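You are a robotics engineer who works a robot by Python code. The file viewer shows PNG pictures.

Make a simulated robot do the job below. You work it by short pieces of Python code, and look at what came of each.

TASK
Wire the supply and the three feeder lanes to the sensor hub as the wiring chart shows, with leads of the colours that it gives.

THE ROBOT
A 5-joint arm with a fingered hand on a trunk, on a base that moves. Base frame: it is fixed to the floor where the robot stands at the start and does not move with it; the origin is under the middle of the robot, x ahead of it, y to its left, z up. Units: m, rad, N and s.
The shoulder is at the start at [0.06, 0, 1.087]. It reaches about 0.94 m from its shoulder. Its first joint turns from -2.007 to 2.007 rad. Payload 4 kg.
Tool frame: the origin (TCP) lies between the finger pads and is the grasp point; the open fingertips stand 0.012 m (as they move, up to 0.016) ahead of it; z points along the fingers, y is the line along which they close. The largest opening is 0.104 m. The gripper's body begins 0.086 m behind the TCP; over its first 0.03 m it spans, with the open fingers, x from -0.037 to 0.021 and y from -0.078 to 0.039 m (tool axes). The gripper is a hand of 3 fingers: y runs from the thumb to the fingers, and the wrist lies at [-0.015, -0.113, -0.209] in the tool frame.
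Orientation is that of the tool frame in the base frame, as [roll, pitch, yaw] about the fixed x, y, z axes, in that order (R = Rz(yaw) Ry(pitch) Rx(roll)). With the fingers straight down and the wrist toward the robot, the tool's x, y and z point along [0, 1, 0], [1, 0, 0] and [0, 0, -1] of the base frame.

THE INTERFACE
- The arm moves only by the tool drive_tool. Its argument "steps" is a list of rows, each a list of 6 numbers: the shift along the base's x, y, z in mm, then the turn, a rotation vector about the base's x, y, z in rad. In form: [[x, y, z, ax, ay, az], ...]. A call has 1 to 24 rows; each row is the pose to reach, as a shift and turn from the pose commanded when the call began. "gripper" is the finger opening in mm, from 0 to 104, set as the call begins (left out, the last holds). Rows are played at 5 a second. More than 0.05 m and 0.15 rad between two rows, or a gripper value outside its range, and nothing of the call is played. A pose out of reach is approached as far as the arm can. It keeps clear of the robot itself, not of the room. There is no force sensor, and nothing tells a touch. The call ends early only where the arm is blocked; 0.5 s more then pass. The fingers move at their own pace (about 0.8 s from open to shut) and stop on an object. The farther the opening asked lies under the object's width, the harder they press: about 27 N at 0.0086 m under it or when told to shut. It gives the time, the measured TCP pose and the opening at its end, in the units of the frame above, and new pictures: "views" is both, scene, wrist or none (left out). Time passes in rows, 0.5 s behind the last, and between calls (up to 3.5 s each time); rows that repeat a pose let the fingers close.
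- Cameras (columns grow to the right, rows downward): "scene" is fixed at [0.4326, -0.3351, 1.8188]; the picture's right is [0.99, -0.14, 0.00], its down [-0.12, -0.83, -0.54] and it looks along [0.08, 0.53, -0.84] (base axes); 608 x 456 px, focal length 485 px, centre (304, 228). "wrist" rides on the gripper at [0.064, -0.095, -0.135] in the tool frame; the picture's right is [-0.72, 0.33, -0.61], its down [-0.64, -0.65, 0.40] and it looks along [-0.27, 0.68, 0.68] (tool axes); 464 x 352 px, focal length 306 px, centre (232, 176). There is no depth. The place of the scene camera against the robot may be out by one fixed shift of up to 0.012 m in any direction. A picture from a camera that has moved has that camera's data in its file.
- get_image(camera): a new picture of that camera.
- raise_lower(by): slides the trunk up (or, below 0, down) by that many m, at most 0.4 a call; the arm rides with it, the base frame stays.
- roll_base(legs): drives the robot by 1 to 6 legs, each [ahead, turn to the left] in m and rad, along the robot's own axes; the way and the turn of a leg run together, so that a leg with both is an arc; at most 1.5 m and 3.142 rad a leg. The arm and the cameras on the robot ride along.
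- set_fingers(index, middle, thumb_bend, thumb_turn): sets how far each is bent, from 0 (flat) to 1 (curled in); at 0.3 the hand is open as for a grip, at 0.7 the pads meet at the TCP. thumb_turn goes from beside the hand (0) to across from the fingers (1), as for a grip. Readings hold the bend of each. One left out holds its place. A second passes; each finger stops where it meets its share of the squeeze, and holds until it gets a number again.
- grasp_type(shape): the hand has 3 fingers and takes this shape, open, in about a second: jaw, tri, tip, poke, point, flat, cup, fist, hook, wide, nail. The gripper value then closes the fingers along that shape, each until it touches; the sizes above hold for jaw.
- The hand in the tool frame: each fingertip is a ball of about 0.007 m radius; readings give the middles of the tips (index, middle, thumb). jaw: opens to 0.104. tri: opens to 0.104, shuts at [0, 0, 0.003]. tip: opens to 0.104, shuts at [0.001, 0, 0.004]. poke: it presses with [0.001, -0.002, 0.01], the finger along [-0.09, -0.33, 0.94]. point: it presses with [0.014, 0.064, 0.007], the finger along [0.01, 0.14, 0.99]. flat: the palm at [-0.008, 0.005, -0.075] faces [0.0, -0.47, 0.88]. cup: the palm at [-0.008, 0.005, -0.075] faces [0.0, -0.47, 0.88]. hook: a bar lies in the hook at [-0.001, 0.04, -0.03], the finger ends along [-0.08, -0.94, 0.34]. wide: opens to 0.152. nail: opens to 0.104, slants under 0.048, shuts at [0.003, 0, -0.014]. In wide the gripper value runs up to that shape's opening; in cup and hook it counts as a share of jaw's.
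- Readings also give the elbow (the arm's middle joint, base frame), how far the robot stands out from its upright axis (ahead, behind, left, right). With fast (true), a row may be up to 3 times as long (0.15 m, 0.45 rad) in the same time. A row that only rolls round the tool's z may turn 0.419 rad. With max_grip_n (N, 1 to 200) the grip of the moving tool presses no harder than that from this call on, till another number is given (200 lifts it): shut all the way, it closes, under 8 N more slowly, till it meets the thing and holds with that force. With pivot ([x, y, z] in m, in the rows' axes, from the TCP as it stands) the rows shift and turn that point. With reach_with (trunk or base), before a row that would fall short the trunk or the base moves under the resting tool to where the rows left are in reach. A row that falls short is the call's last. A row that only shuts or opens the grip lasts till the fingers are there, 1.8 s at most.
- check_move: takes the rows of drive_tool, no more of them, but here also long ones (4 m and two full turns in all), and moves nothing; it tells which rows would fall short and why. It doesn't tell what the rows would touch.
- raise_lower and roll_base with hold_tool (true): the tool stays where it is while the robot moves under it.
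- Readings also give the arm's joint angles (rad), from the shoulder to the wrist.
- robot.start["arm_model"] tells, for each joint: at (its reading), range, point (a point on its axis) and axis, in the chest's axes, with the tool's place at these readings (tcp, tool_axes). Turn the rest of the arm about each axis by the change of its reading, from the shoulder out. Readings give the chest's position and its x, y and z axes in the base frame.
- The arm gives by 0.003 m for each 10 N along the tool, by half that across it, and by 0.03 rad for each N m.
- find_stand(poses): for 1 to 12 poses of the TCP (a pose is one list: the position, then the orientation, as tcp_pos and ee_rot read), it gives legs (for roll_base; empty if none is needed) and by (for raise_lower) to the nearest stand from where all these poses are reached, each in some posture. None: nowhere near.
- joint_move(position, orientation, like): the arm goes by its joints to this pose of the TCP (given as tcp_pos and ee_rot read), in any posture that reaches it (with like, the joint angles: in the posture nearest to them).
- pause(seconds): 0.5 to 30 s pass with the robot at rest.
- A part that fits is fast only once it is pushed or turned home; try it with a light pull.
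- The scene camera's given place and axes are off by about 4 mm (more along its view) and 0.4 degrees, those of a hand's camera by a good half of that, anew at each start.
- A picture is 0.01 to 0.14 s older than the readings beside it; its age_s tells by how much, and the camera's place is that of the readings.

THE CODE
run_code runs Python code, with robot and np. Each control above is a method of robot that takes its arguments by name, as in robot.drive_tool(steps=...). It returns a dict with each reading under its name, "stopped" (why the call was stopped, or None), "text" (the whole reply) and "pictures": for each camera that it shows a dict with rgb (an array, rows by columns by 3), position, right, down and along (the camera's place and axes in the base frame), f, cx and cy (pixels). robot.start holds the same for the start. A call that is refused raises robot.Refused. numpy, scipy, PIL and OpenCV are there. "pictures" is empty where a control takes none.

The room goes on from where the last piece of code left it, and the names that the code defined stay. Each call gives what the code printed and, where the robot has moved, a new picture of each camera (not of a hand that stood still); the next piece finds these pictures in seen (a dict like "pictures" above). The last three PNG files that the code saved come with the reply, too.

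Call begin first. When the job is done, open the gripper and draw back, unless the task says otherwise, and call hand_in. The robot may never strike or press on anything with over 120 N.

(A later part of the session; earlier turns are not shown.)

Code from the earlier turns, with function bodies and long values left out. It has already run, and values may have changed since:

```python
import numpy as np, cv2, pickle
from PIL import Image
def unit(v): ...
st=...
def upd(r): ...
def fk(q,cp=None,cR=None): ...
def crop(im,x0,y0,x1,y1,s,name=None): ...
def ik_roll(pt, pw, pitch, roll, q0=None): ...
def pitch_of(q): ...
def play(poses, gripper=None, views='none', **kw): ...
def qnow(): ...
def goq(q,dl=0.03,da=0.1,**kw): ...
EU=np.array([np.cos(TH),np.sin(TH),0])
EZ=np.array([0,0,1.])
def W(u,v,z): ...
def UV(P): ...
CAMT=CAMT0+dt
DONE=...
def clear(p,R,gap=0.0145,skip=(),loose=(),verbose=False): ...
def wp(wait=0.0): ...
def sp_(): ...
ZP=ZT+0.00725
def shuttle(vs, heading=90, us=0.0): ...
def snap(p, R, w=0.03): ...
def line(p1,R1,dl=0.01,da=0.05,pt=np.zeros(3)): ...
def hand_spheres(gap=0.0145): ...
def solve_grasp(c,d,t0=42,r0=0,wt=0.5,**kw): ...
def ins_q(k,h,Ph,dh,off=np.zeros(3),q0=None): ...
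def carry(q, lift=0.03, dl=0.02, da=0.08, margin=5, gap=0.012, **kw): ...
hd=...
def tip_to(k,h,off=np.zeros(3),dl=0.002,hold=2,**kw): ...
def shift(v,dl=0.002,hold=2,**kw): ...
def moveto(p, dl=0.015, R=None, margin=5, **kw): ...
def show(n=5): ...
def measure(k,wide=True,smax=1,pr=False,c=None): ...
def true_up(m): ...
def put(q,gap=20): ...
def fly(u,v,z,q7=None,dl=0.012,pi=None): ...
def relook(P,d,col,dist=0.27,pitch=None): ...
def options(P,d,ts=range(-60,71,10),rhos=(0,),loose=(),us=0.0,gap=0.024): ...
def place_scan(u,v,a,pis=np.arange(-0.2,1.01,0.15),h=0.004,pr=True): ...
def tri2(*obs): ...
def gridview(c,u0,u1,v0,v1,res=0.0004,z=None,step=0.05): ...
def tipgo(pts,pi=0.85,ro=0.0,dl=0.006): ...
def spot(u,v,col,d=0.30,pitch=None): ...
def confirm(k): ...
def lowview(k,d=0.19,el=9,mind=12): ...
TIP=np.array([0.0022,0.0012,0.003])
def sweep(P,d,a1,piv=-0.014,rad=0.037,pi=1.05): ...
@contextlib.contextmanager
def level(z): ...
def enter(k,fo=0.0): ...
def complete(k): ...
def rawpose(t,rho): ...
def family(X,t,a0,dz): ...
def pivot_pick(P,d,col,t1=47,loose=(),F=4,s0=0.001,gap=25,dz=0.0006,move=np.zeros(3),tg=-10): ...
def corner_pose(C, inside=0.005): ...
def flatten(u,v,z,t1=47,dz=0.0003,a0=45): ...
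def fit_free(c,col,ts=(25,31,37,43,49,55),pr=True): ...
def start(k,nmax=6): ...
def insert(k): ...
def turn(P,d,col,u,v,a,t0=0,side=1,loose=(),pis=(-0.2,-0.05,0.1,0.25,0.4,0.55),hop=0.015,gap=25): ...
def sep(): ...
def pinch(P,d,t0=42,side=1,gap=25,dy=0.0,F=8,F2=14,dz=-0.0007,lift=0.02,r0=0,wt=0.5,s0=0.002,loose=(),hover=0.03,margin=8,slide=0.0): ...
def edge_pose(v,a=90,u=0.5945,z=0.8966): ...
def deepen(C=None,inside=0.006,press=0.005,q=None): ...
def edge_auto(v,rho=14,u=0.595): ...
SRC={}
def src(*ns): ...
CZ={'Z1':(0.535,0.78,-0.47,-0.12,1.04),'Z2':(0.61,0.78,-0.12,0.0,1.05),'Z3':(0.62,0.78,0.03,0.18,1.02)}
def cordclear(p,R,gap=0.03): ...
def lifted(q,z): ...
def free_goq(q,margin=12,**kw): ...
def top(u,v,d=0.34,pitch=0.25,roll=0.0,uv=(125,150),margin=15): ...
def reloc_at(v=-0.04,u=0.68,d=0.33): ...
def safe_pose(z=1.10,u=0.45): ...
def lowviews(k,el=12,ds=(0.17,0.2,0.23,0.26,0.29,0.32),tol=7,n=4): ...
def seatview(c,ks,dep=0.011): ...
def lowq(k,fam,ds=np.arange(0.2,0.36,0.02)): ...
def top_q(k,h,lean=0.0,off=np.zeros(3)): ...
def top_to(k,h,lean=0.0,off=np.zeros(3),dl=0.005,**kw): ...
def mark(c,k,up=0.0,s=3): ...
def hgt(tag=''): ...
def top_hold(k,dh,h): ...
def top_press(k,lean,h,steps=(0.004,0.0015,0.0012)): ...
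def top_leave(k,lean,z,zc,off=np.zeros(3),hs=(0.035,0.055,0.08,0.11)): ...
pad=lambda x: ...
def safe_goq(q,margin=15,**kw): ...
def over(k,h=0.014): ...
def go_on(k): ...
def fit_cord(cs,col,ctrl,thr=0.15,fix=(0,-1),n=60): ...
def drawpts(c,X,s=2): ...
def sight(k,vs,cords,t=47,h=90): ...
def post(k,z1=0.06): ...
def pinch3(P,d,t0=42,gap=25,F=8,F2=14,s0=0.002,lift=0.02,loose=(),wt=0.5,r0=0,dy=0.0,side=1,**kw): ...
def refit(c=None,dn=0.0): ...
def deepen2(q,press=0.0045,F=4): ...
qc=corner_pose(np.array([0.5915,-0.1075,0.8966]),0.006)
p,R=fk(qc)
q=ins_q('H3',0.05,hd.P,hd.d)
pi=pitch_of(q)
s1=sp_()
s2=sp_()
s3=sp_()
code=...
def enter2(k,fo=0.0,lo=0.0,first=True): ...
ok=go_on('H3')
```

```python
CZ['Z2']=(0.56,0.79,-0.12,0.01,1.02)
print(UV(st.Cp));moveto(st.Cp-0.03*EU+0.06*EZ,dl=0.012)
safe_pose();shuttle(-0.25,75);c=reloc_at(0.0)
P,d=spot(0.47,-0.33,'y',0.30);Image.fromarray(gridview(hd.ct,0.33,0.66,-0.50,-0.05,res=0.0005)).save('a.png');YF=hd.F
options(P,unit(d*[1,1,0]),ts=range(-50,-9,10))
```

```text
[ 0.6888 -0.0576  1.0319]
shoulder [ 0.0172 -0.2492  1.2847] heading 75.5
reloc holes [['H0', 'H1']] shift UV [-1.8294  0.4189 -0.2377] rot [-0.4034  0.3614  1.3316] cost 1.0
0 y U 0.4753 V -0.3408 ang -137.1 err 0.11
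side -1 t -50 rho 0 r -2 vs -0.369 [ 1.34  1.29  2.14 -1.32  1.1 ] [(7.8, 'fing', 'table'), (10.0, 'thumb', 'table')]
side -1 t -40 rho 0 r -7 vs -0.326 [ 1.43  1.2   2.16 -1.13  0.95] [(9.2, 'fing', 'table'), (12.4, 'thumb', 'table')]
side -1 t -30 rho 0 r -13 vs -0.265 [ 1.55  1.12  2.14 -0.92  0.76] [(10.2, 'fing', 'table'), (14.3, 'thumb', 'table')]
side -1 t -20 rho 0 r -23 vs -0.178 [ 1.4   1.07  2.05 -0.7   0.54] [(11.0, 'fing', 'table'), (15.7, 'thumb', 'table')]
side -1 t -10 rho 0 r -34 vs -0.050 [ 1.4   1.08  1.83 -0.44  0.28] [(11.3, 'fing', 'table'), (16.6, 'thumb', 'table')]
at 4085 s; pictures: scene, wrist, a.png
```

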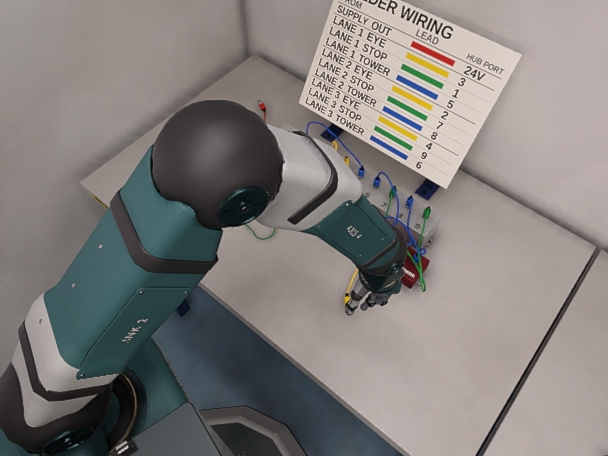

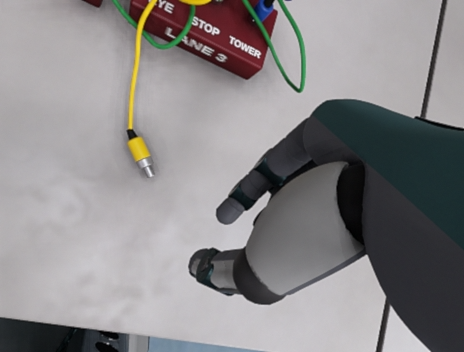

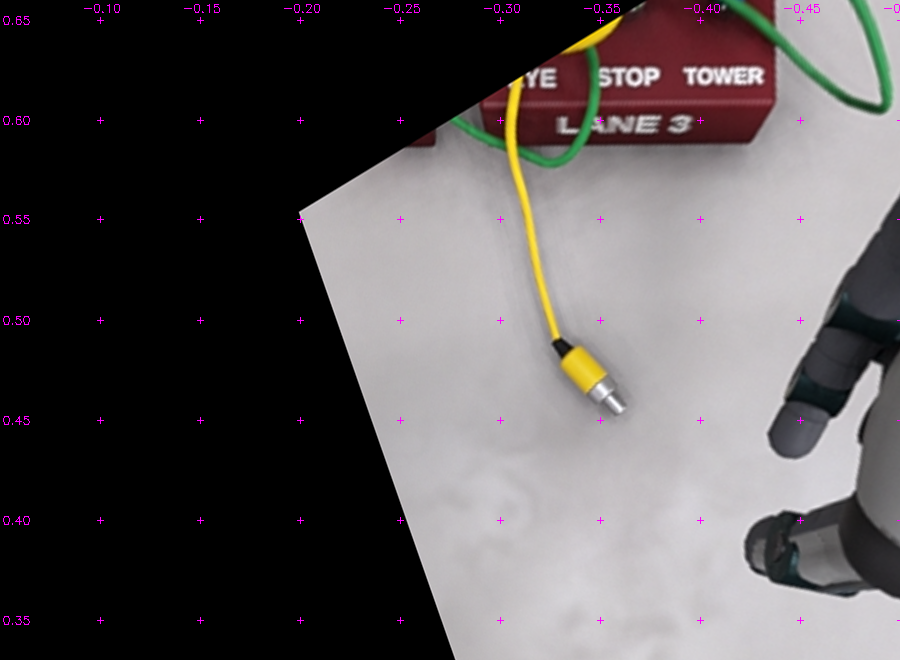

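```python
d=unit(d*[1,1,0]);P=P*[1,1,0]+ZP*EZ
p,R,x=solve_grasp(P,d,t0=-28,wt=0.1,side=-1);print(x,cordclear(p,R));hd.dt=R.T@d
qP=place_scan(0.42,-0.15,60,pis=(-0.2,-0.1,0,0.1),h=0.0015)
ims=pinch(P,d,t0=-28,side=-1,wt=0.1,F2=16,s0=0.0005);hd.dt=st.CR.T@d
Image.fromarray(np.hstack(ims)).save('a.png')
if 20<sep()<27:
    fly(0.47,-0.32,0.98,q7=0.5,pi=0.7);fly(0.47,-0.26,1.09,q7=-0.7,pi=0.6);c1=wp()
    fly(0.45,-0.21,1.08,q7=qP[4],pi=0.2,dl=0.005);c2=wp();print(sep())
    Image.fromarray(np.hstack([c1['rgb'],c2['rgb']])).save('b.png')
```

```text
[-27.0019   0.006 ] (35.6, 'Z1')
pi -0.20 q7 -2.15 ang 67 tilt -14 centre up 10.4 plug gap 10.9 [(1.5, 'tips', 'table'), (7.5, 'fing', 'table')]
pi -0.10 q7 -2.15 ang 68 tilt -18 centre up 11.3 plug gap 10.5 [(1.5, 'tips', 'table'), (6.7, 'fing', 'table')]
pi 0.00 q7 -2.10 ang 67 tilt -21 centre up 12.1 plug gap 10.1 [(1.5, 'tips', 'table'), (5.8, 'fing', 'table')]
pi 0.10 q7 -2.10 ang 69 tilt -25 centre up 12.7 plug gap 9.5 [(1.5, 'tips', 'table'), (4.8, 'fing', 'table')]
t,rho [-27.2   0. ] q [ 1.59  1.1   2.17 -0.91  0.71] e 0.0000 [(-0.3, 'tips', 'table'), (10.8, 'fing', 'table'), (15.1, 'thumb', 'table')]
sep [41.  41.  26.3 23.7] held up -0.5 2.1
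lifted sep 24.7
24.9
at 4107 s; pictures: scene, wrist, a.png, b.png
```

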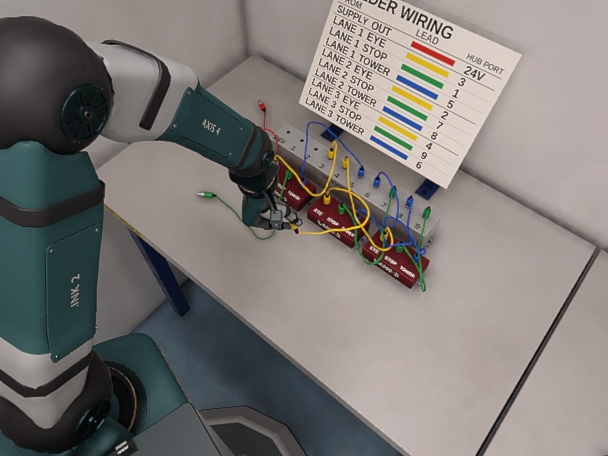

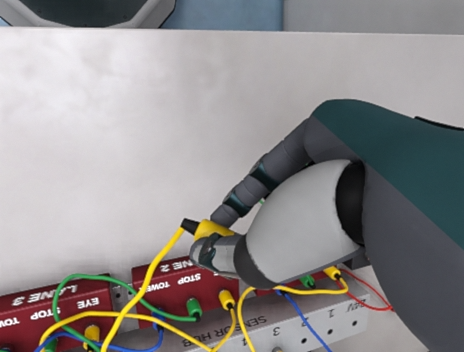

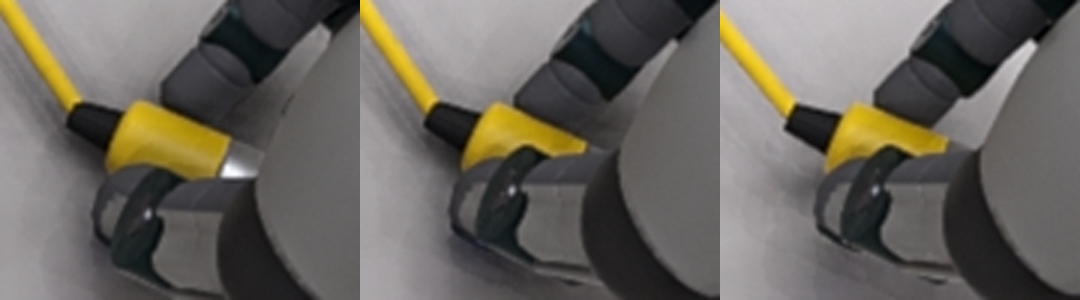

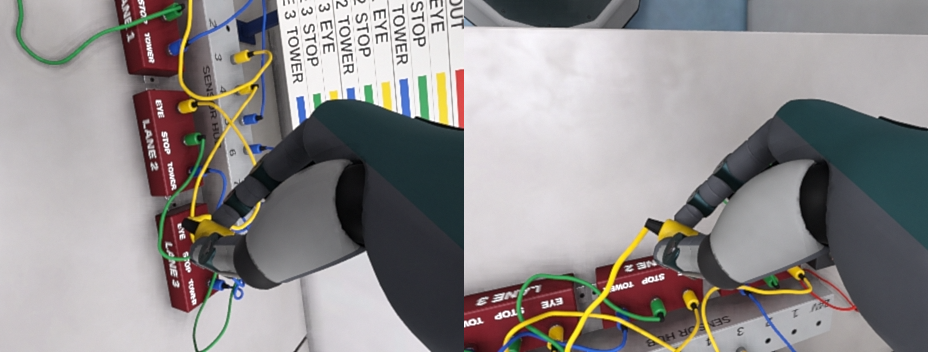

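```python
qP=place_scan(0.43,-0.16,58,pis=(-0.2,-0.1),h=0.0015)
fly(0.435,-0.18,0.97,q7=qP[4],pi=0.0);fly(0.425,-0.165,0.92,q7=qP[4],pi=pitch_of(qP));c1=wp()
put(qP,gap=25);hd.dt=None
P,d=spot(0.43,-0.16,'y',0.28);Image.fromarray(gridview(hd.ct,0.30,0.62,-0.4,0.0,res=0.0005)).save('a.png')
```

```text
pi -0.20 q7 -2.15 ang 65 tilt -14 centre up 10.4 plug gap 10.8 [(1.5, 'tips', 'table'), (7.5, 'fing', 'table')]
pi -0.10 q7 -2.15 ang 66 tilt -18 centre up 11.3 plug gap 10.4 [(1.5, 'tips', 'table'), (6.7, 'fing', 'table')]
0 y U 0.4806 V -0.1445 ang 168.4 err 0.11
at 4122 s; pictures: scene, wrist, a.png
```

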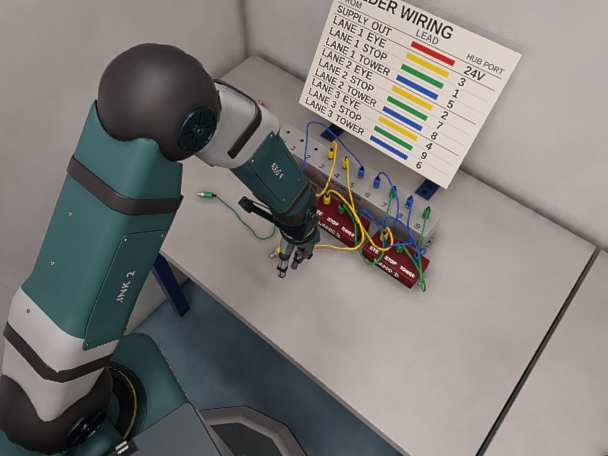

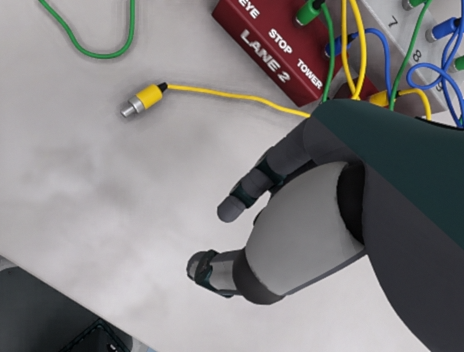

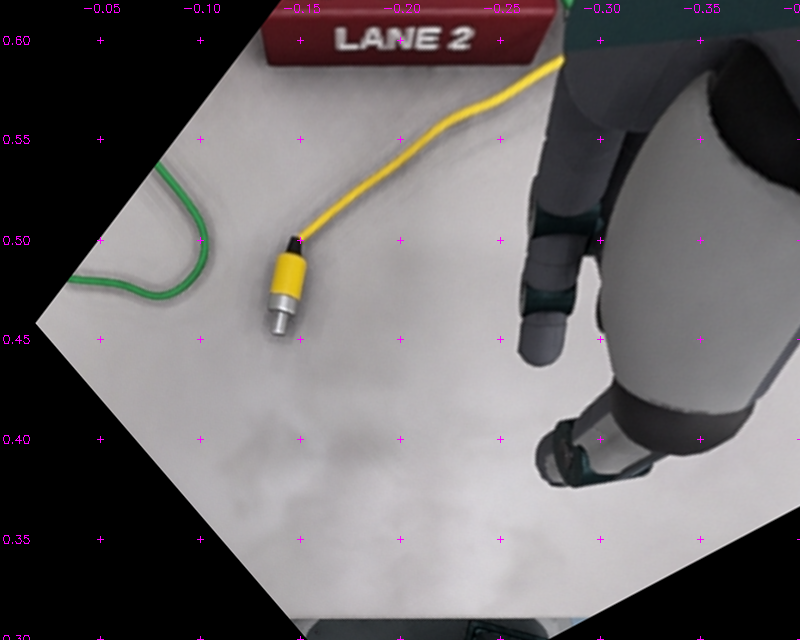

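```python
d=unit(d*[1,1,0]);options(P,d,ts=range(-60,-19,10))
safe_pose();shuttle(-0.47,90);c=reloc_at(0.0)
p,R,x=solve_grasp(P,d,t0=-42,wt=0.1,side=1);print(x,cordclear(p,R),clear(p,R,0.025)[:3]);hd.dt=R.T@d
try: qP=place_scan(0.508,-0.163,58,pis=(-0.4,-0.2,0,0.2,0.4,0.6),h=0.0015);print(cordclear(*fk(qP)))
except Exception as e: print('none')
hd.dt=None
```

```text
side 1 t -60 rho 0 r 29 vs -0.380 [ 0.8   1.29  1.98 -1.29 -1.24] [(1.4, 'cam', 'table'), (3.1, 'fing', 'table')]
side 1 t -50 rho 0 r 33 vs -0.424 [ 0.74  1.21  1.94 -1.03 -1.1 ] [(5.2, 'fing', 'table'), (8.9, 'thumb', 'table')]
side 1 t -40 rho 0 r 38 vs -0.492 [ 0.65  1.17  1.8  -0.74 -0.95] [(7.1, 'fing', 'table'), (11.6, 'thumb', 'table')]
side 1 t -30 rho 0 r 45 vs -0.601 [ 0.53  1.23  1.47 -0.37 -0.77] [(8.7, 'fing', 'table'), (13.7, 'thumb', 'table')]
shoulder [ 0.0014 -0.4717  1.2858] heading 90.1
reloc holes [['H0', 'H1', 'H2']] shift UV [-1.3035  0.081  -0.9558] rot [-0.4345  0.9019 -0.8509] cost 1.8
[-42.1955  -0.0017] (44.5, 'Z1') [(-0.0, 'tips', 'table'), (7.4, 'fing', 'table'), (11.7, 'thumb', 'table')]
pi 0.00 q7 0.60 ang 55 tilt -32 centre up 12.1 plug gap 6.6 [(1.5, 'tips', 'table'), (5.7, 'fing', 'table')]
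pi 0.20 q7 0.65 ang 56 tilt -43 centre up 9.7 plug gap 1.4 [(1.5, 'tips', 'table'), (8.2, 'fing', 'table')]
pi 0.40 q7 0.75 ang 54 tilt -54 centre up 11.9 plug gap 1.0 [(6.0, 'tips', 'table'), (14.4, 'fing', 'table')]
pi 0.60 q7 0.85 ang 54 tilt -65 centre up 13.9 plug gap 1.0 [(10.3, 'tips', 'table'), (19.6, 'fing', 'table')]
(-54.5, 'Z1')
at 4129 s; pictures: scene, wrist
```

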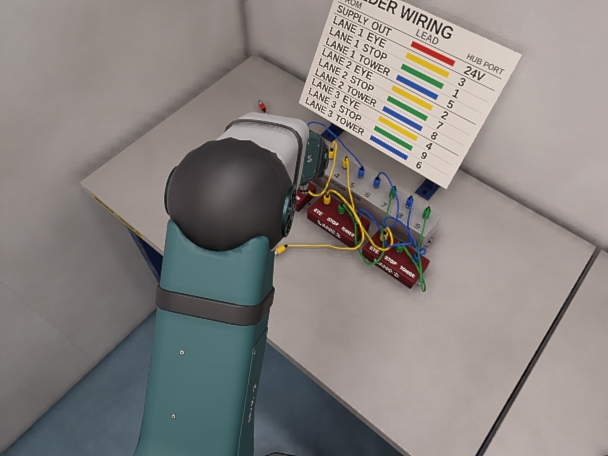

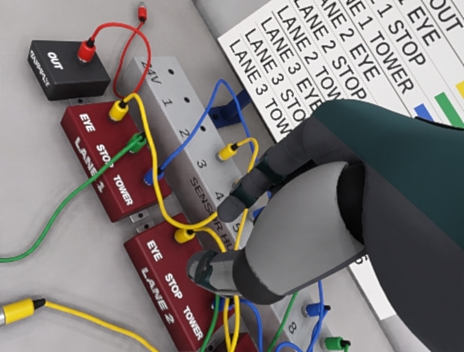

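```python
hd.dt=R.T@d
for pi in (0.0,0.1,0.2):
    qq=place_scan(0.503,-0.158,78,pis=(pi,),h=0.0015);print(cordclear(*fk(qq)),np.round(UV(fk(qq)[0]+fk(qq)[1]@CAMT),3))
hd.dt=None
P,d=turn(P,d,'y',0.503,-0.158,78,t0=-42,side=1,pis=(0.1,))
```

```text
pi 0.00 q7 0.25 ang 77 tilt -32 centre up 12.1 plug gap 6.6 [(1.5, 'tips', 'table'), (5.7, 'fing', 'table')]
(-56.3, 'Z1') [ 0.495 -0.095  1.045]
pi 0.10 q7 0.30 ang 76 tilt -36 centre up 10.7 plug gap 4.1 [(1.5, 'tips', 'table'), (7.2, 'fing', 'table')]
(-57.5, 'Z1') [ 0.484 -0.103  1.046]
pi 0.20 q7 0.35 ang 77 tilt -41 centre up 9.3 plug gap 1.5 [(1.5, 'tips', 'table'), (8.5, 'fing', 'table')]
(-51.8, 'Z1') [ 0.472 -0.111  1.045]
view from 0.35
relook U 0.4806 V -0.1459 ang 169.7 tilt -3.9 err 0.13
t,rho [-44.8  -0. ] q [ 0.93  1.19  1.86 -0.87 -1.03] e 0.0000 [(-0.3, 'tips', 'table'), (6.6, 'fing', 'table'), (10.8, 'thumb', 'table')]
routing round the cords
sep [41.  41.  40.5 24.6] held up 1.5 1.4
lifted sep 23.7
pi 0.10 q7 0.25 ang 77 tilt -38 centre up 10.7 plug gap 3.6 [(1.5, 'tips', 'table'), (7.2, 'fing', 'table')]
[1.05 1.25 1.15 0.64 0.25]
view from 0.37
0 y U 0.4935 V -0.1514 ang 121.4 err 0.13
at 4159 s; pictures: scene, wrist, a.png
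```

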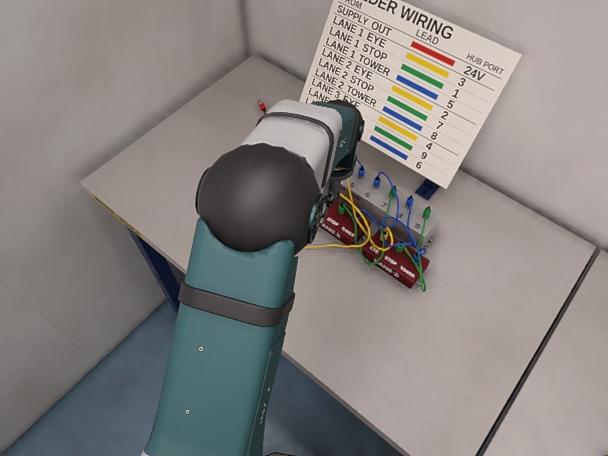

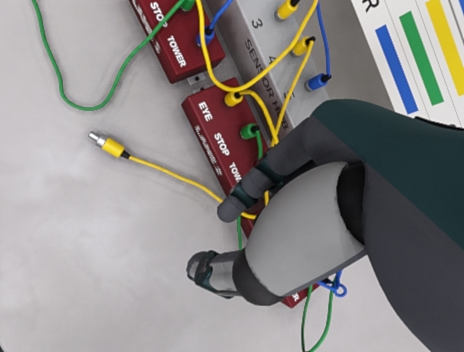

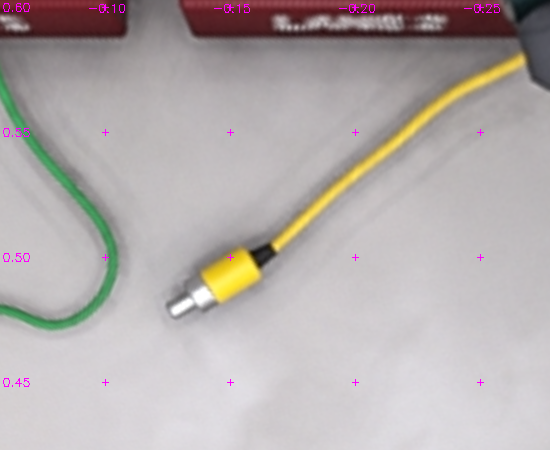

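```python
d=unit(d*[1,1,0])
p,R,x=solve_grasp(P,d,t0=5,wt=0.1,side=1);print(x,cordclear(p,R),clear(p,R,0.025)[:3]);hd.dt=R.T@d
for pi in (0.0,0.2,0.4,0.6):
    try:
        qq=place_scan(0.507,-0.158,62,pis=(pi,),h=0.0015);pp,RR=fk(qq);print(cordclear(pp,RR),[(n,round(float((UV(pp+S[:,:3]@RR.T)[:,0]+S[:,3]).max()),3)) for n,S in hand_spheres(0.025).items()])
    except Exception as e: print(pi,'none')
hd.dt=None
```

```text
[0.2308 0.0003] (-8.5, 'Z1') [(0.0, 'tips', 'table'), (12.0, 'fing', 'table'), (17.5, 'thumb', 'table')]
pi 0.00 q7 1.00 ang 61 tilt 0 centre up 12.1 plug gap 12.0 [(1.5, 'tips', 'table'), (5.7, 'fing', 'table')]
(-57.8, 'Z1') [('tips', 0.528), ('fing', 0.59), ('mid', 0.58), ('thumb', 0.56), ('palm', 0.593), ('wrist', 0.579), ('cam', 0.567)]
pi 0.20 q7 1.05 ang 58 tilt -10 centre up 10.5 plug gap 12.4 [(1.5, 'tips', 'table'), (7.4, 'fing', 'table')]
(-45.9, 'Z1') [('tips', 0.529), ('fing', 0.579), ('mid', 0.569), ('thumb', 0.541), ('palm', 0.581), ('wrist', 0.541), ('cam', 0.537)]
pi 0.40 q7 1.05 ang 60 tilt -20 centre up 8.6 plug gap 7.2 [(1.5, 'tips', 'table'), (8.7, 'fing', 'table')]
(-34.6, 'Z1') [('tips', 0.531), ('fing', 0.568), ('mid', 0.56), ('thumb', 0.523), ('palm', 0.57), ('wrist', 0.516), ('cam', 0.504)]
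pi 0.60 q7 1.10 ang 60 tilt -30 centre up 6.7 plug gap 2.0 [(1.5, 'tips', 'table'), (9.2, 'fing', 'table')]
(-21.2, 'Z1') [('tips', 0.532), ('fing', 0.555), ('mid', 0.548), ('thumb', 0.505), ('palm', 0.556), ('wrist', 0.491), ('cam', 0.475)]
at 4159 s; pictures: none, as the robot has not moved
```

```python
P,d=turn(P,d,'y',0.505,-0.163,52,t0=0,side=1,pis=(0.4,))
```

```text
view from 0.37
relook U 0.4928 V -0.1511 ang 123.9 tilt -8.7 err 0.11
t,rho [-1.5 -0. ] q [ 1.01  1.11  1.69 -0.31 -0.04] e 0.0000 [(-0.3, 'tips', 'table'), (11.7, 'fing', 'table'), (17.2, 'thumb', 'table')]
routing round the cords
sep [41.4 41.4 41.4 22.6] held up 1.1 1.0
lifted sep 22.6
pi 0.40 q7 1.20 ang 50 tilt -23 centre up 9.3 plug gap 6.9 [(1.5, 'tips', 'table'), (7.9, 'fing', 'table')]
[1.09 1.1  1.63 0.01 1.2 ]
view from 0.37
0 y U 0.5012 V -0.1702 ang 126.9 err 0.11
at 4187 s; pictures: scene, wrist, a.png
```

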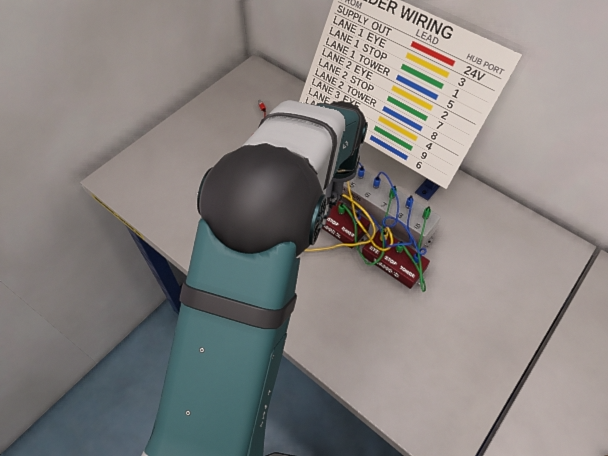

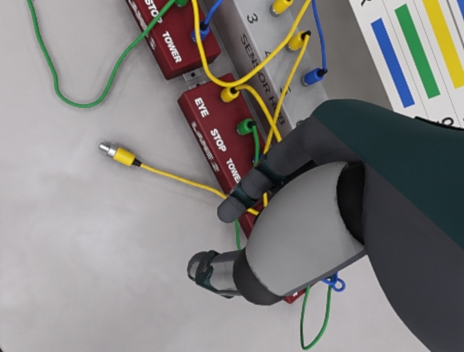

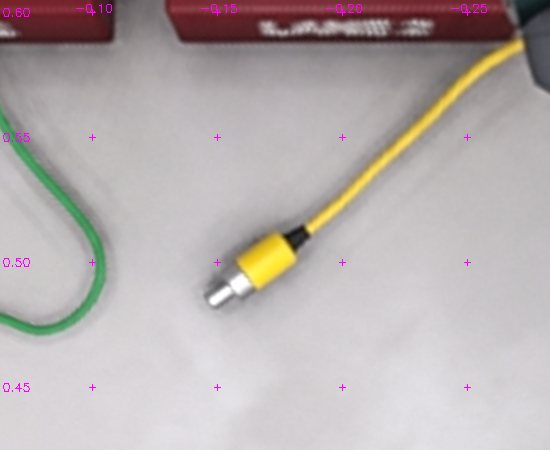

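```python
P,d=turn(P,d,'y',0.507,-0.262,72,t0=-4,side=1,pis=(0.5,))
```

```text
view from 0.37
relook U 0.5009 V -0.1700 ang 128.1 tilt -8.1 err 0.11
t,rho [-5.9 -0. ] q [ 1.04  1.11  1.7  -0.32 -0.17] e 0.0000 [(-0.3, 'tips', 'table'), (11.5, 'fing', 'table'), (17.0, 'thumb', 'table')]
routing round the cords
sep [41.8 41.8 40.8 23.6] held up 2.4 2.1
lifted sep 20.4
pi 0.50 q7 0.70 ang 71 tilt -24 centre up 5.8 plug gap 3.0 [(1.5, 'tips', 'table'), (10.9, 'fing', 'table')]
[ 1.24  1.05  1.8  -0.22  0.7 ]
view from 0.37
0 y U 0.5082 V -0.2616 ang 122.0 err 0.12
at 4213 s; pictures: scene, wrist, a.png
```

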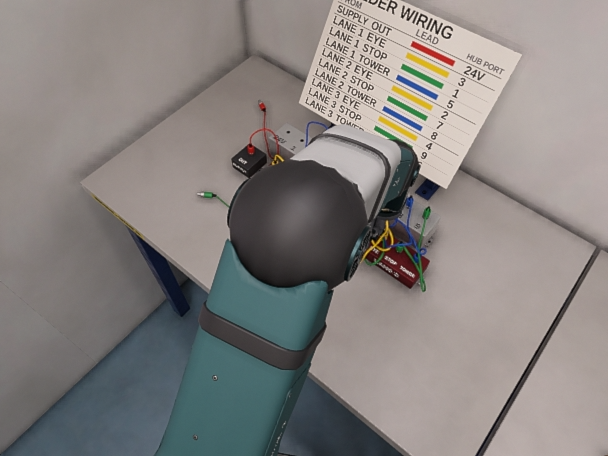

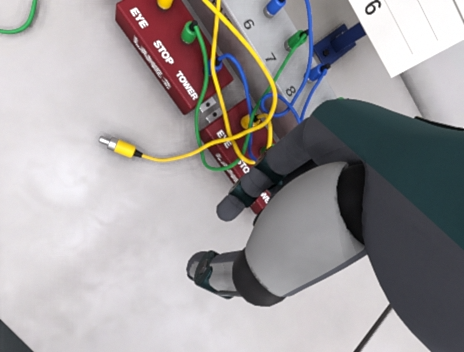

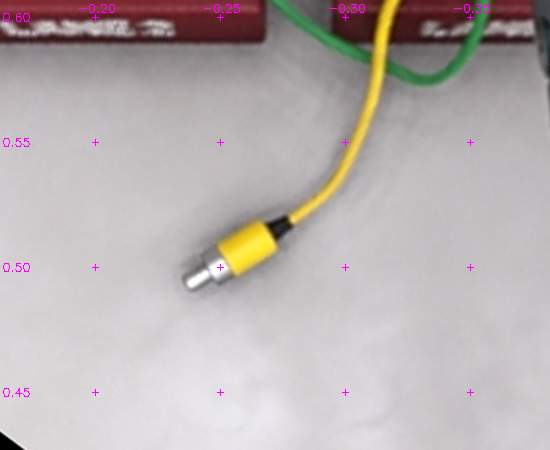

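```python
src('pivot_pick','family','pose_for')
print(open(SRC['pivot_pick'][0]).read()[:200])
d=unit(d*[1,1,0]);options(P,d,ts=range(0,41,10),rhos=(0,-8,8))
```

```text
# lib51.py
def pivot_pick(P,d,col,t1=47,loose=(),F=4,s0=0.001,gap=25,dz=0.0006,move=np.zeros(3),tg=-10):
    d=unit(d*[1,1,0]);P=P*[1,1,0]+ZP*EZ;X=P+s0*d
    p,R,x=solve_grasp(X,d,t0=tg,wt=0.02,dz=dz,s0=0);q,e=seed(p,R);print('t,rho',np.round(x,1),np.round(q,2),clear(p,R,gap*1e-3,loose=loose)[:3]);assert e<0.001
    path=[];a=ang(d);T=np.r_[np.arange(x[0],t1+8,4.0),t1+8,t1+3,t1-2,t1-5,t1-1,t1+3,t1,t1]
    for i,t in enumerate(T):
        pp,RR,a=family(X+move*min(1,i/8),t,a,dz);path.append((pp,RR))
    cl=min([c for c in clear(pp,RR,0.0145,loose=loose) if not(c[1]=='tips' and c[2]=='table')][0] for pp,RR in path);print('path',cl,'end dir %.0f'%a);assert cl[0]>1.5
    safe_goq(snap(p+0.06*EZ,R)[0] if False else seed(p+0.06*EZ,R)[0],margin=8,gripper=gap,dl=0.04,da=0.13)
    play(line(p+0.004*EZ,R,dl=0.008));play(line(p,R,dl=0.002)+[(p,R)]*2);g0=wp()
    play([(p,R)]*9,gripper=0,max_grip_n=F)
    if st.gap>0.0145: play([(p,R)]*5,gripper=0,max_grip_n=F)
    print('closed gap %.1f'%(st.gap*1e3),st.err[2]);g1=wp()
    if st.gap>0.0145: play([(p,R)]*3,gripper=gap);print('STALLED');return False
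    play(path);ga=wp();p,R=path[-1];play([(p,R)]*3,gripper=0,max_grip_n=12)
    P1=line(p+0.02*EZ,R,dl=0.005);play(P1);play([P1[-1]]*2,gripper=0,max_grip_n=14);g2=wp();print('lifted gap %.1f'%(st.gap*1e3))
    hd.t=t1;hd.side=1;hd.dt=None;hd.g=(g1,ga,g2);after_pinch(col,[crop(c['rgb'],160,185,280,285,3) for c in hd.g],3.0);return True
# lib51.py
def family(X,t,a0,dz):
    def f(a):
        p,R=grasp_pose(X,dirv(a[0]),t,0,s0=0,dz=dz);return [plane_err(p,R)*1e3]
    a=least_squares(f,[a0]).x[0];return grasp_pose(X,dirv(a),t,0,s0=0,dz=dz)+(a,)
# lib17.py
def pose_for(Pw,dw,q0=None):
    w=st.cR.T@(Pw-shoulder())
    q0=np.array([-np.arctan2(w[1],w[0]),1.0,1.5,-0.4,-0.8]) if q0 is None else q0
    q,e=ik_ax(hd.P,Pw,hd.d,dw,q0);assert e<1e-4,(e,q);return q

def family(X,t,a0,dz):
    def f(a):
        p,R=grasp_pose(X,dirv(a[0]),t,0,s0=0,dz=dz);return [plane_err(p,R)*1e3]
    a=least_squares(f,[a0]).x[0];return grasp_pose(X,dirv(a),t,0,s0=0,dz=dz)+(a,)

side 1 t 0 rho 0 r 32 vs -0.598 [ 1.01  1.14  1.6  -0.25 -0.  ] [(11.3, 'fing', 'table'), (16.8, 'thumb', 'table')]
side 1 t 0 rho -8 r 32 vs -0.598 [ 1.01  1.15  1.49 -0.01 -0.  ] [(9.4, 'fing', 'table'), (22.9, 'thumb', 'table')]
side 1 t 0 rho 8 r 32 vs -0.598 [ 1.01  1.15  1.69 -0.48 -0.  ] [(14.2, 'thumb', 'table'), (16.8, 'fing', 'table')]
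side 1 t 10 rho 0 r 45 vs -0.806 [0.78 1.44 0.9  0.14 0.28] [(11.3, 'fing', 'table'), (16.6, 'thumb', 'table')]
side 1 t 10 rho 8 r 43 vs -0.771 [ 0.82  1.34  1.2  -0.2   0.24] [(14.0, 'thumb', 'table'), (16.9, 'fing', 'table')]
at 4213 s; pictures: none, as the robot has not moved
```

```python
upd(robot.grasp_type(shape='poke'))
q,e=ik_roll(TIP,W(0.545,-0.275,0.8685),1.05,0.0,qnow());print(e,clear(*fk(q),0.0)[:3],cordclear(*fk(q)))
q,e=ik_roll(TIP,W(0.49,-0.25,1.0),1.05,0.0,qnow());safe_goq(q)
tipgo([(0.525,-0.265,0.93),(0.545,-0.275,0.89)],pi=1.05,dl=0.012);tipgo([(0.545,-0.275,0.8685)],pi=1.05,dl=0.004);c1=wp();print(st.err)
tipgo([(0.50,-0.305,0.8685)],pi=1.05,dl=0.006);c2=wp()
tipgo([(0.46,-0.325,0.8685)],pi=1.05,dl=0.006);c3=wp(2.0)
Image.fromarray(np.hstack([c1['rgb'],c2['rgb'],c3['rgb']])).save('a.png')
```

```text
1.725090174898194e-11 [(-2.8, 'tips', 'table'), (7.6, 'thumb', 'table'), (17.7, 'fing', 'table')] (-39.1, 'Z1')
routing round the cords
[ 0.2561  0.6065 -0.4859 -2.1214 -2.4132  2.037 ]
at 4229 s; pictures: scene, wrist, a.png
```

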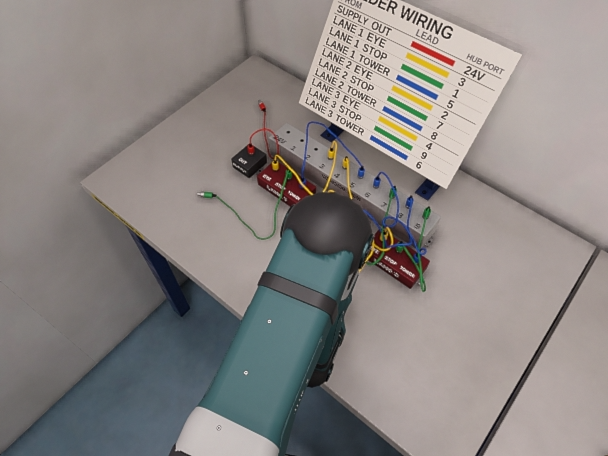

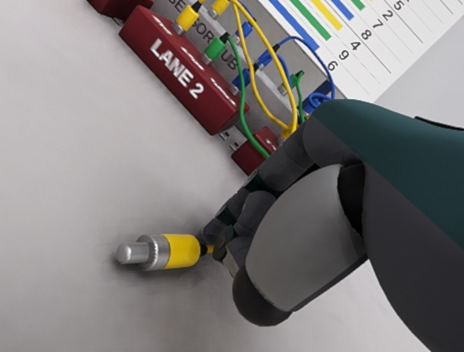

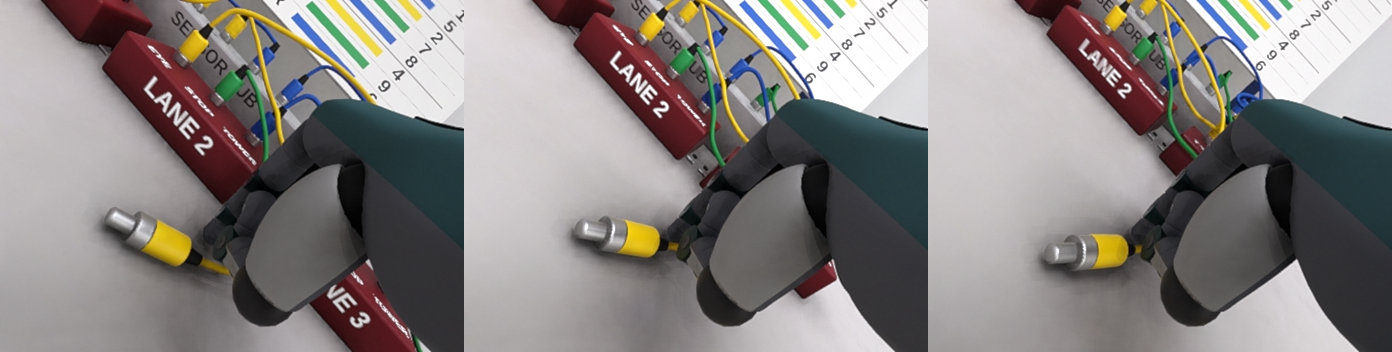

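```python
tipgo([(0.465,-0.318,0.871),(0.465,-0.315,0.96)],pi=1.05,dl=0.01)
upd(robot.grasp_type(shape='tip'));play([(st.Cp,st.CR)]*2,gripper=25)
P,d=spot(0.46,-0.27,'y',0.30);Image.fromarray(gridview(hd.ct,0.33,0.66,-0.50,-0.05,res=0.0005)).save('a.png')
```

```text
0 y U 0.4278 V -0.3126 ang 164.7 err 0.12
at 4239 s; pictures: scene, wrist, a.png
```

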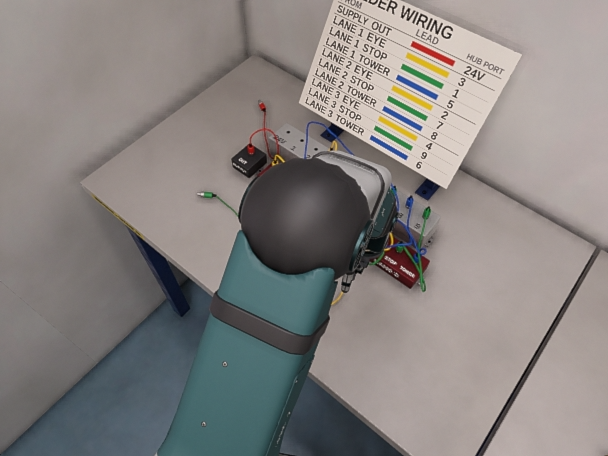

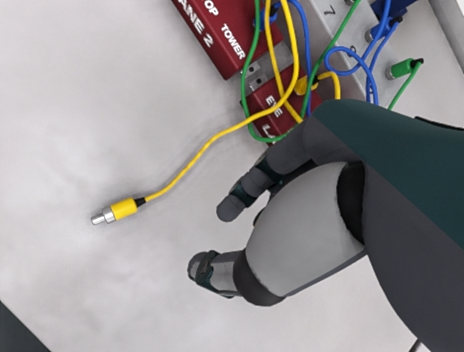

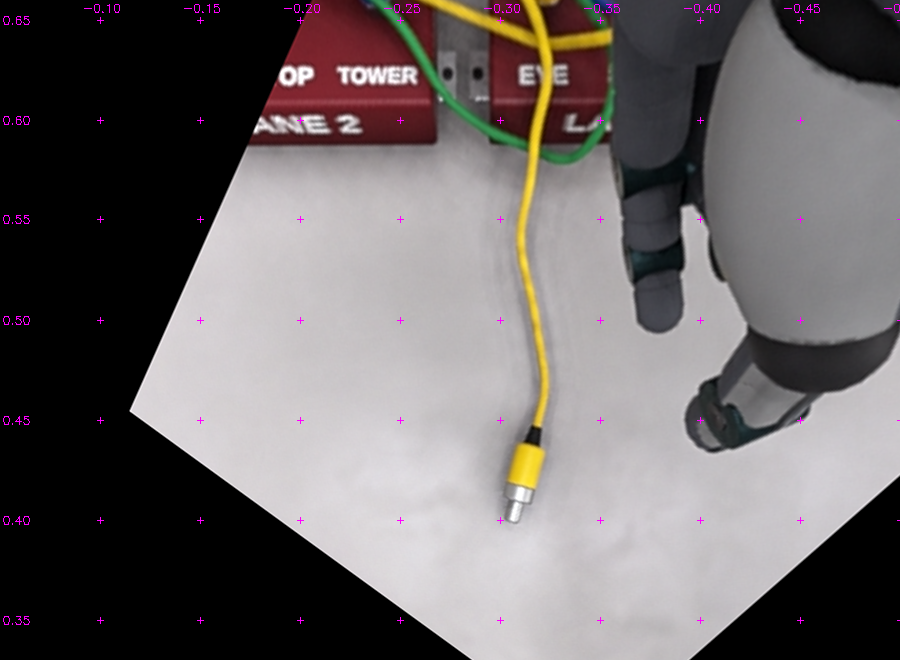

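```python
d=unit(d*[1,1,0]);options(P,d,ts=(-45,-35,-25))
safe_pose();shuttle(-0.62,90);c=reloc_at(0.0)
P,d,cA=relook(P,d,'y');d=unit(d*[1,1,0]);P=P*[1,1,0]+ZP*EZ
p,R,x=solve_grasp(P,d,t0=-35,wt=0.1,side=1);print(x,cordclear(p,R),clear(p,R,0.025)[:3]);hd.dt=R.T@d
for a in (45,25):
    try: qP=place_scan(0.475,-0.25,a,pis=(-0.3,-0.15,0,0.15),h=0.0015);print(cordclear(*fk(qP)))
    except Exception as e: print('none')
hd.dt=None
```

```text
side 1 t -45 rho 0 r 32 vs -0.547 [ 1.02  1.17  2.13 -1.13 -1.03] [(6.1, 'fing', 'table'), (10.3, 'thumb', 'table')]
side 1 t -35 rho 0 r 37 vs -0.617 [ 0.92  1.11  2.   -0.83 -0.86] [(7.9, 'fing', 'table'), (12.7, 'thumb', 'table')]
side 1 t -25 rho 0 r 45 vs -0.732 [ 0.78  1.14  1.71 -0.47 -0.66] [(9.4, 'fing', 'table'), (14.6, 'thumb', 'table')]
shoulder [ 0.0016 -0.6208  1.2862] heading 89.6
reloc holes [['H0', 'H1', 'H2']] shift UV [ 0.251  -0.0056 -0.166 ] rot [-0.145  -0.0648 -0.2741] cost 0.6
relook U 0.4302 V -0.3122 ang 164.0 tilt 6.9 err 0.13
[-33.55     0.0106] (93.3, 'Z1') [(0.0, 'tips', 'table'), (8.8, 'fing', 'table'), (13.7, 'thumb', 'table')]
pi -0.15 q7 1.05 ang 42 tilt -18 centre up 12.9 plug gap 12.1 [(1.5, 'tips', 'table'), (4.4, 'fing', 'table')]
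pi 0.00 q7 1.05 ang 42 tilt -26 centre up 12.1 plug gap 8.5 [(1.5, 'tips', 'table'), (5.7, 'fing', 'table')]
pi 0.15 q7 1.05 ang 43 tilt -35 centre up 10.9 plug gap 4.8 [(1.5, 'tips', 'table'), (7.0, 'fing', 'table')]
(-20.4, 'Z1')
pi -0.15 q7 1.40 ang 23 tilt -18 centre up 12.3 plug gap 11.4 [(1.5, 'tips', 'table'), (5.1, 'fing', 'table')]
pi 0.00 q7 1.40 ang 22 tilt -26 centre up 12.1 plug gap 8.5 [(1.5, 'tips', 'table'), (5.7, 'fing', 'table')]
pi 0.15 q7 1.35 ang 24 tilt -35 centre up 11.5 plug gap 5.4 [(1.5, 'tips', 'table'), (6.4, 'fing', 'table')]
(-9.6, 'Z1')
at 4249 s; pictures: scene, wrist
```

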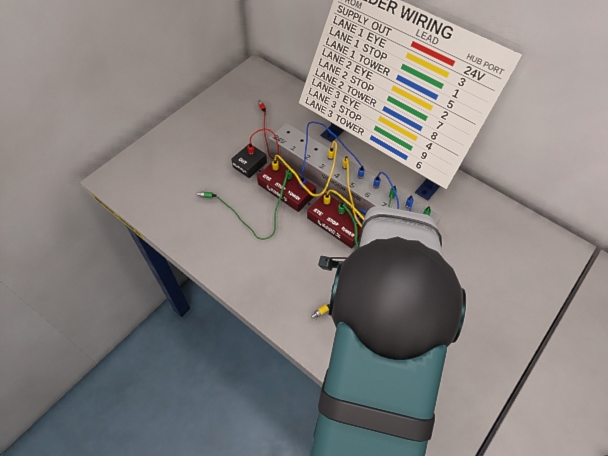

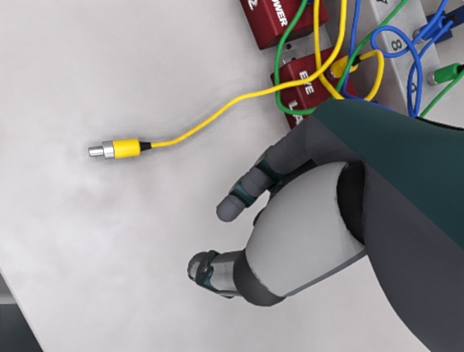

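```python
ims=pinch(P,d,t0=-33,side=1,wt=0.1,F2=16,s0=0.001,lift=0.012);hd.dt=st.CR.T@d
if 19<sep()<27:
    qP=place_scan(0.465,-0.255,35,pis=(0.05,),h=0.0015);p,R=fk(qP)
    moveto(p+0.012*EZ,dl=0.003,R=(pitch_of(qP),qP[4]),margin=2);goq(qP,dl=0.004);c0=wp(3.0);s0=sp_()
    Image.fromarray(np.hstack([cv2.resize(c0['rgb'],None,fx=2,fy=2,interpolation=cv2.INTER_CUBIC),crop(s0['rgb'],260,190,436,366,4)])).save('a.png');print(sep())
```

```text
t,rho [-33.6  -0. ] q [ 0.91  1.1   1.99 -0.79 -0.84] e 0.0000 [(-0.3, 'tips', 'table'), (8.5, 'fing', 'table'), (13.4, 'thumb', 'table')]
sep [41.6 41.6 41.6 22.6] held up 0.9 1.6
lifted sep 24.1
pi 0.05 q7 1.20 ang 34 tilt -29 centre up 11.8 plug gap 7.3 [(1.5, 'tips', 'table'), (6.1, 'fing', 'table')]
24.1
at 4273 s; pictures: scene, wrist, a.png
```

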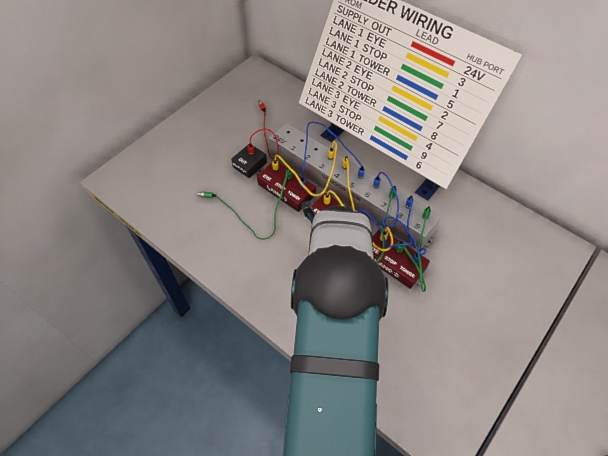

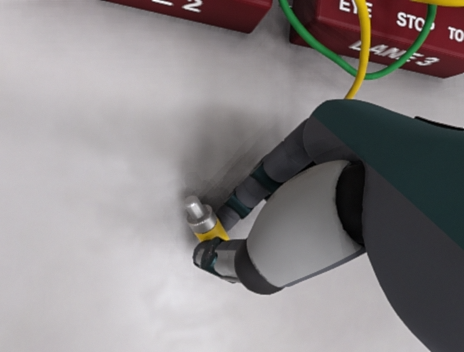

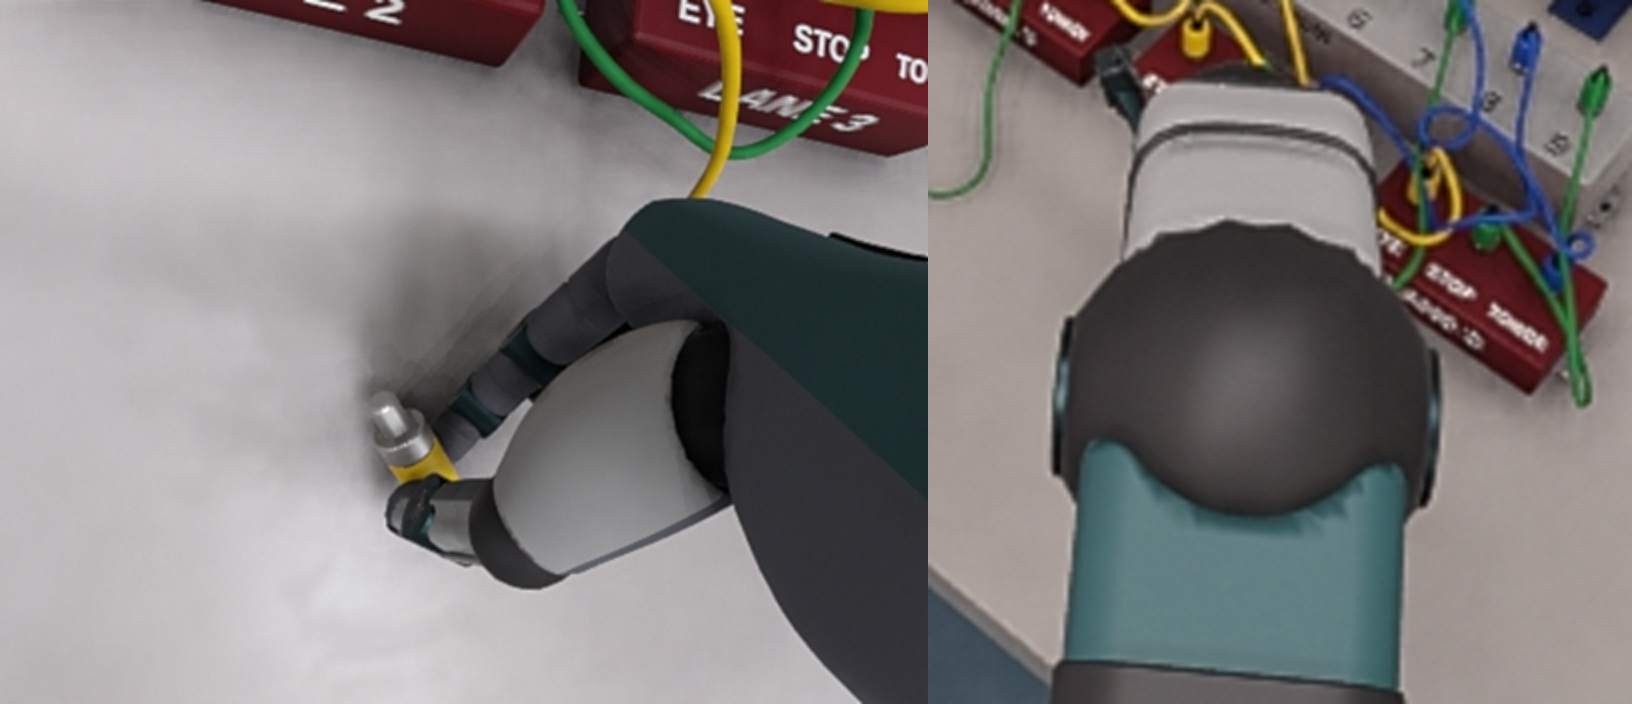

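```python
play([(st.Cp,st.CR)]*4,gripper=25);c1=wp();moveto(st.Cp+0.07*EZ,dl=0.010,margin=-5);c2=wp();hd.dt=None
P,d=spot(0.465,-0.255,'y',0.30);Image.fromarray(gridview(hd.ct,0.33,0.66,-0.50,-0.05,res=0.0005)).save('a.png')
Image.fromarray(np.hstack([c1['rgb'],c2['rgb']])).save('b.png')
```

```text
view from 0.34
0 y U 0.4561 V -0.2525 ang 128.3 err 0.14
at 4281 s; pictures: scene, wrist, a.png, b.png
```

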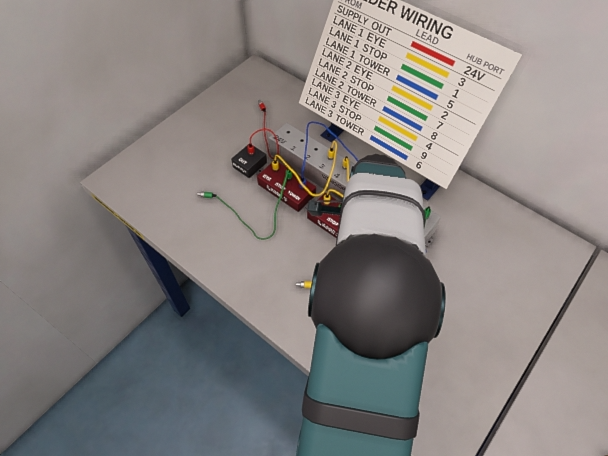

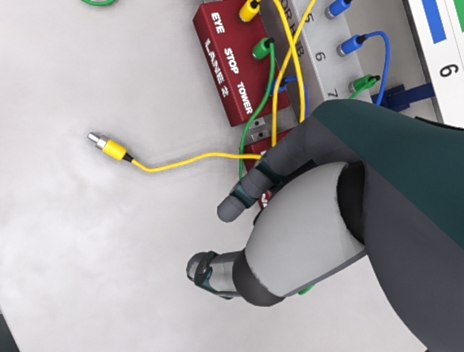

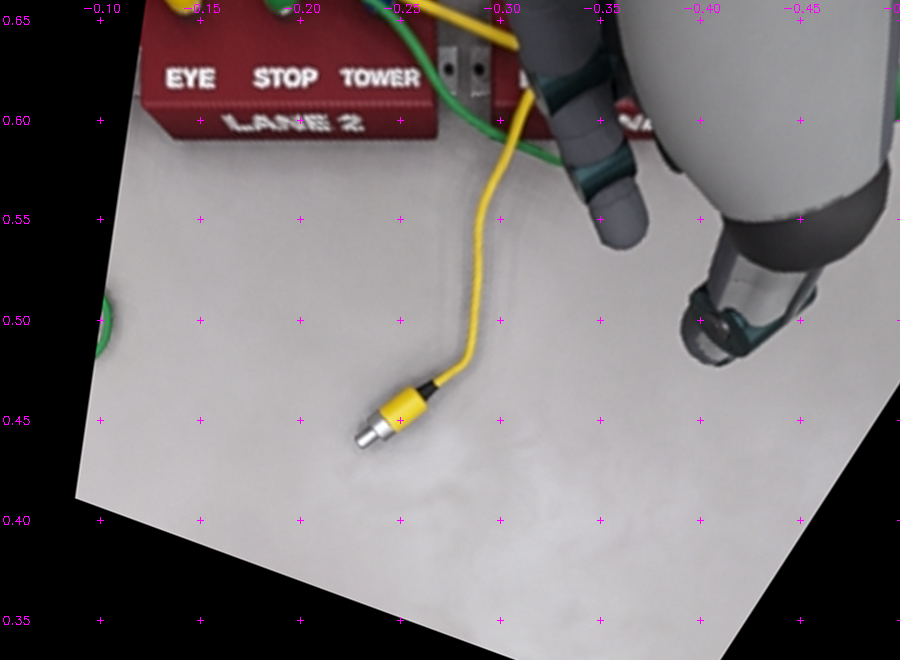

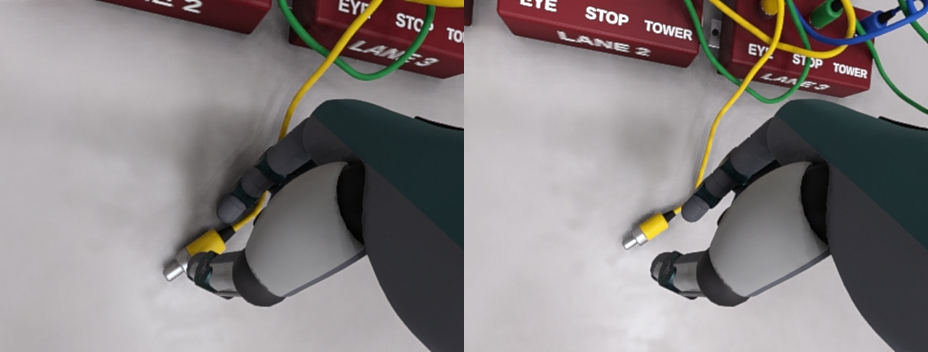

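```python
P,d=turn(P,d,'y',0.49,-0.175,20,t0=0,side=1,pis=(0.2,0.35))
```

```text
view from 0.33
relook U 0.4549 V -0.2527 ang 129.8 tilt -7.9 err 0.13
t,rho [-1.6 -0. ] q [ 0.91  1.11  1.7  -0.31 -0.05] e 0.0000 [(-0.3, 'tips', 'table'), (11.7, 'fing', 'table'), (17.2, 'thumb', 'table')]
routing round the cords
sep [41.4 41.4 26.4 23.7] held up 1.1 1.1
lifted sep 21.7
pi 0.20 q7 1.90 ang 19 tilt -12 centre up 12.7 plug gap 13.8 [(1.5, 'tips', 'table'), (4.9, 'fing', 'table')]
pi 0.35 q7 1.90 ang 18 tilt -20 centre up 12.9 plug gap 11.3 [(1.5, 'tips', 'table'), (4.2, 'fing', 'table')]
[0.88 1.24 1.22 0.48 1.9 ]
view from 0.37
0 y U 0.4808 V -0.1684 ang 99.8 err 0.13
at 4313 s; pictures: scene, wrist, a.png
```

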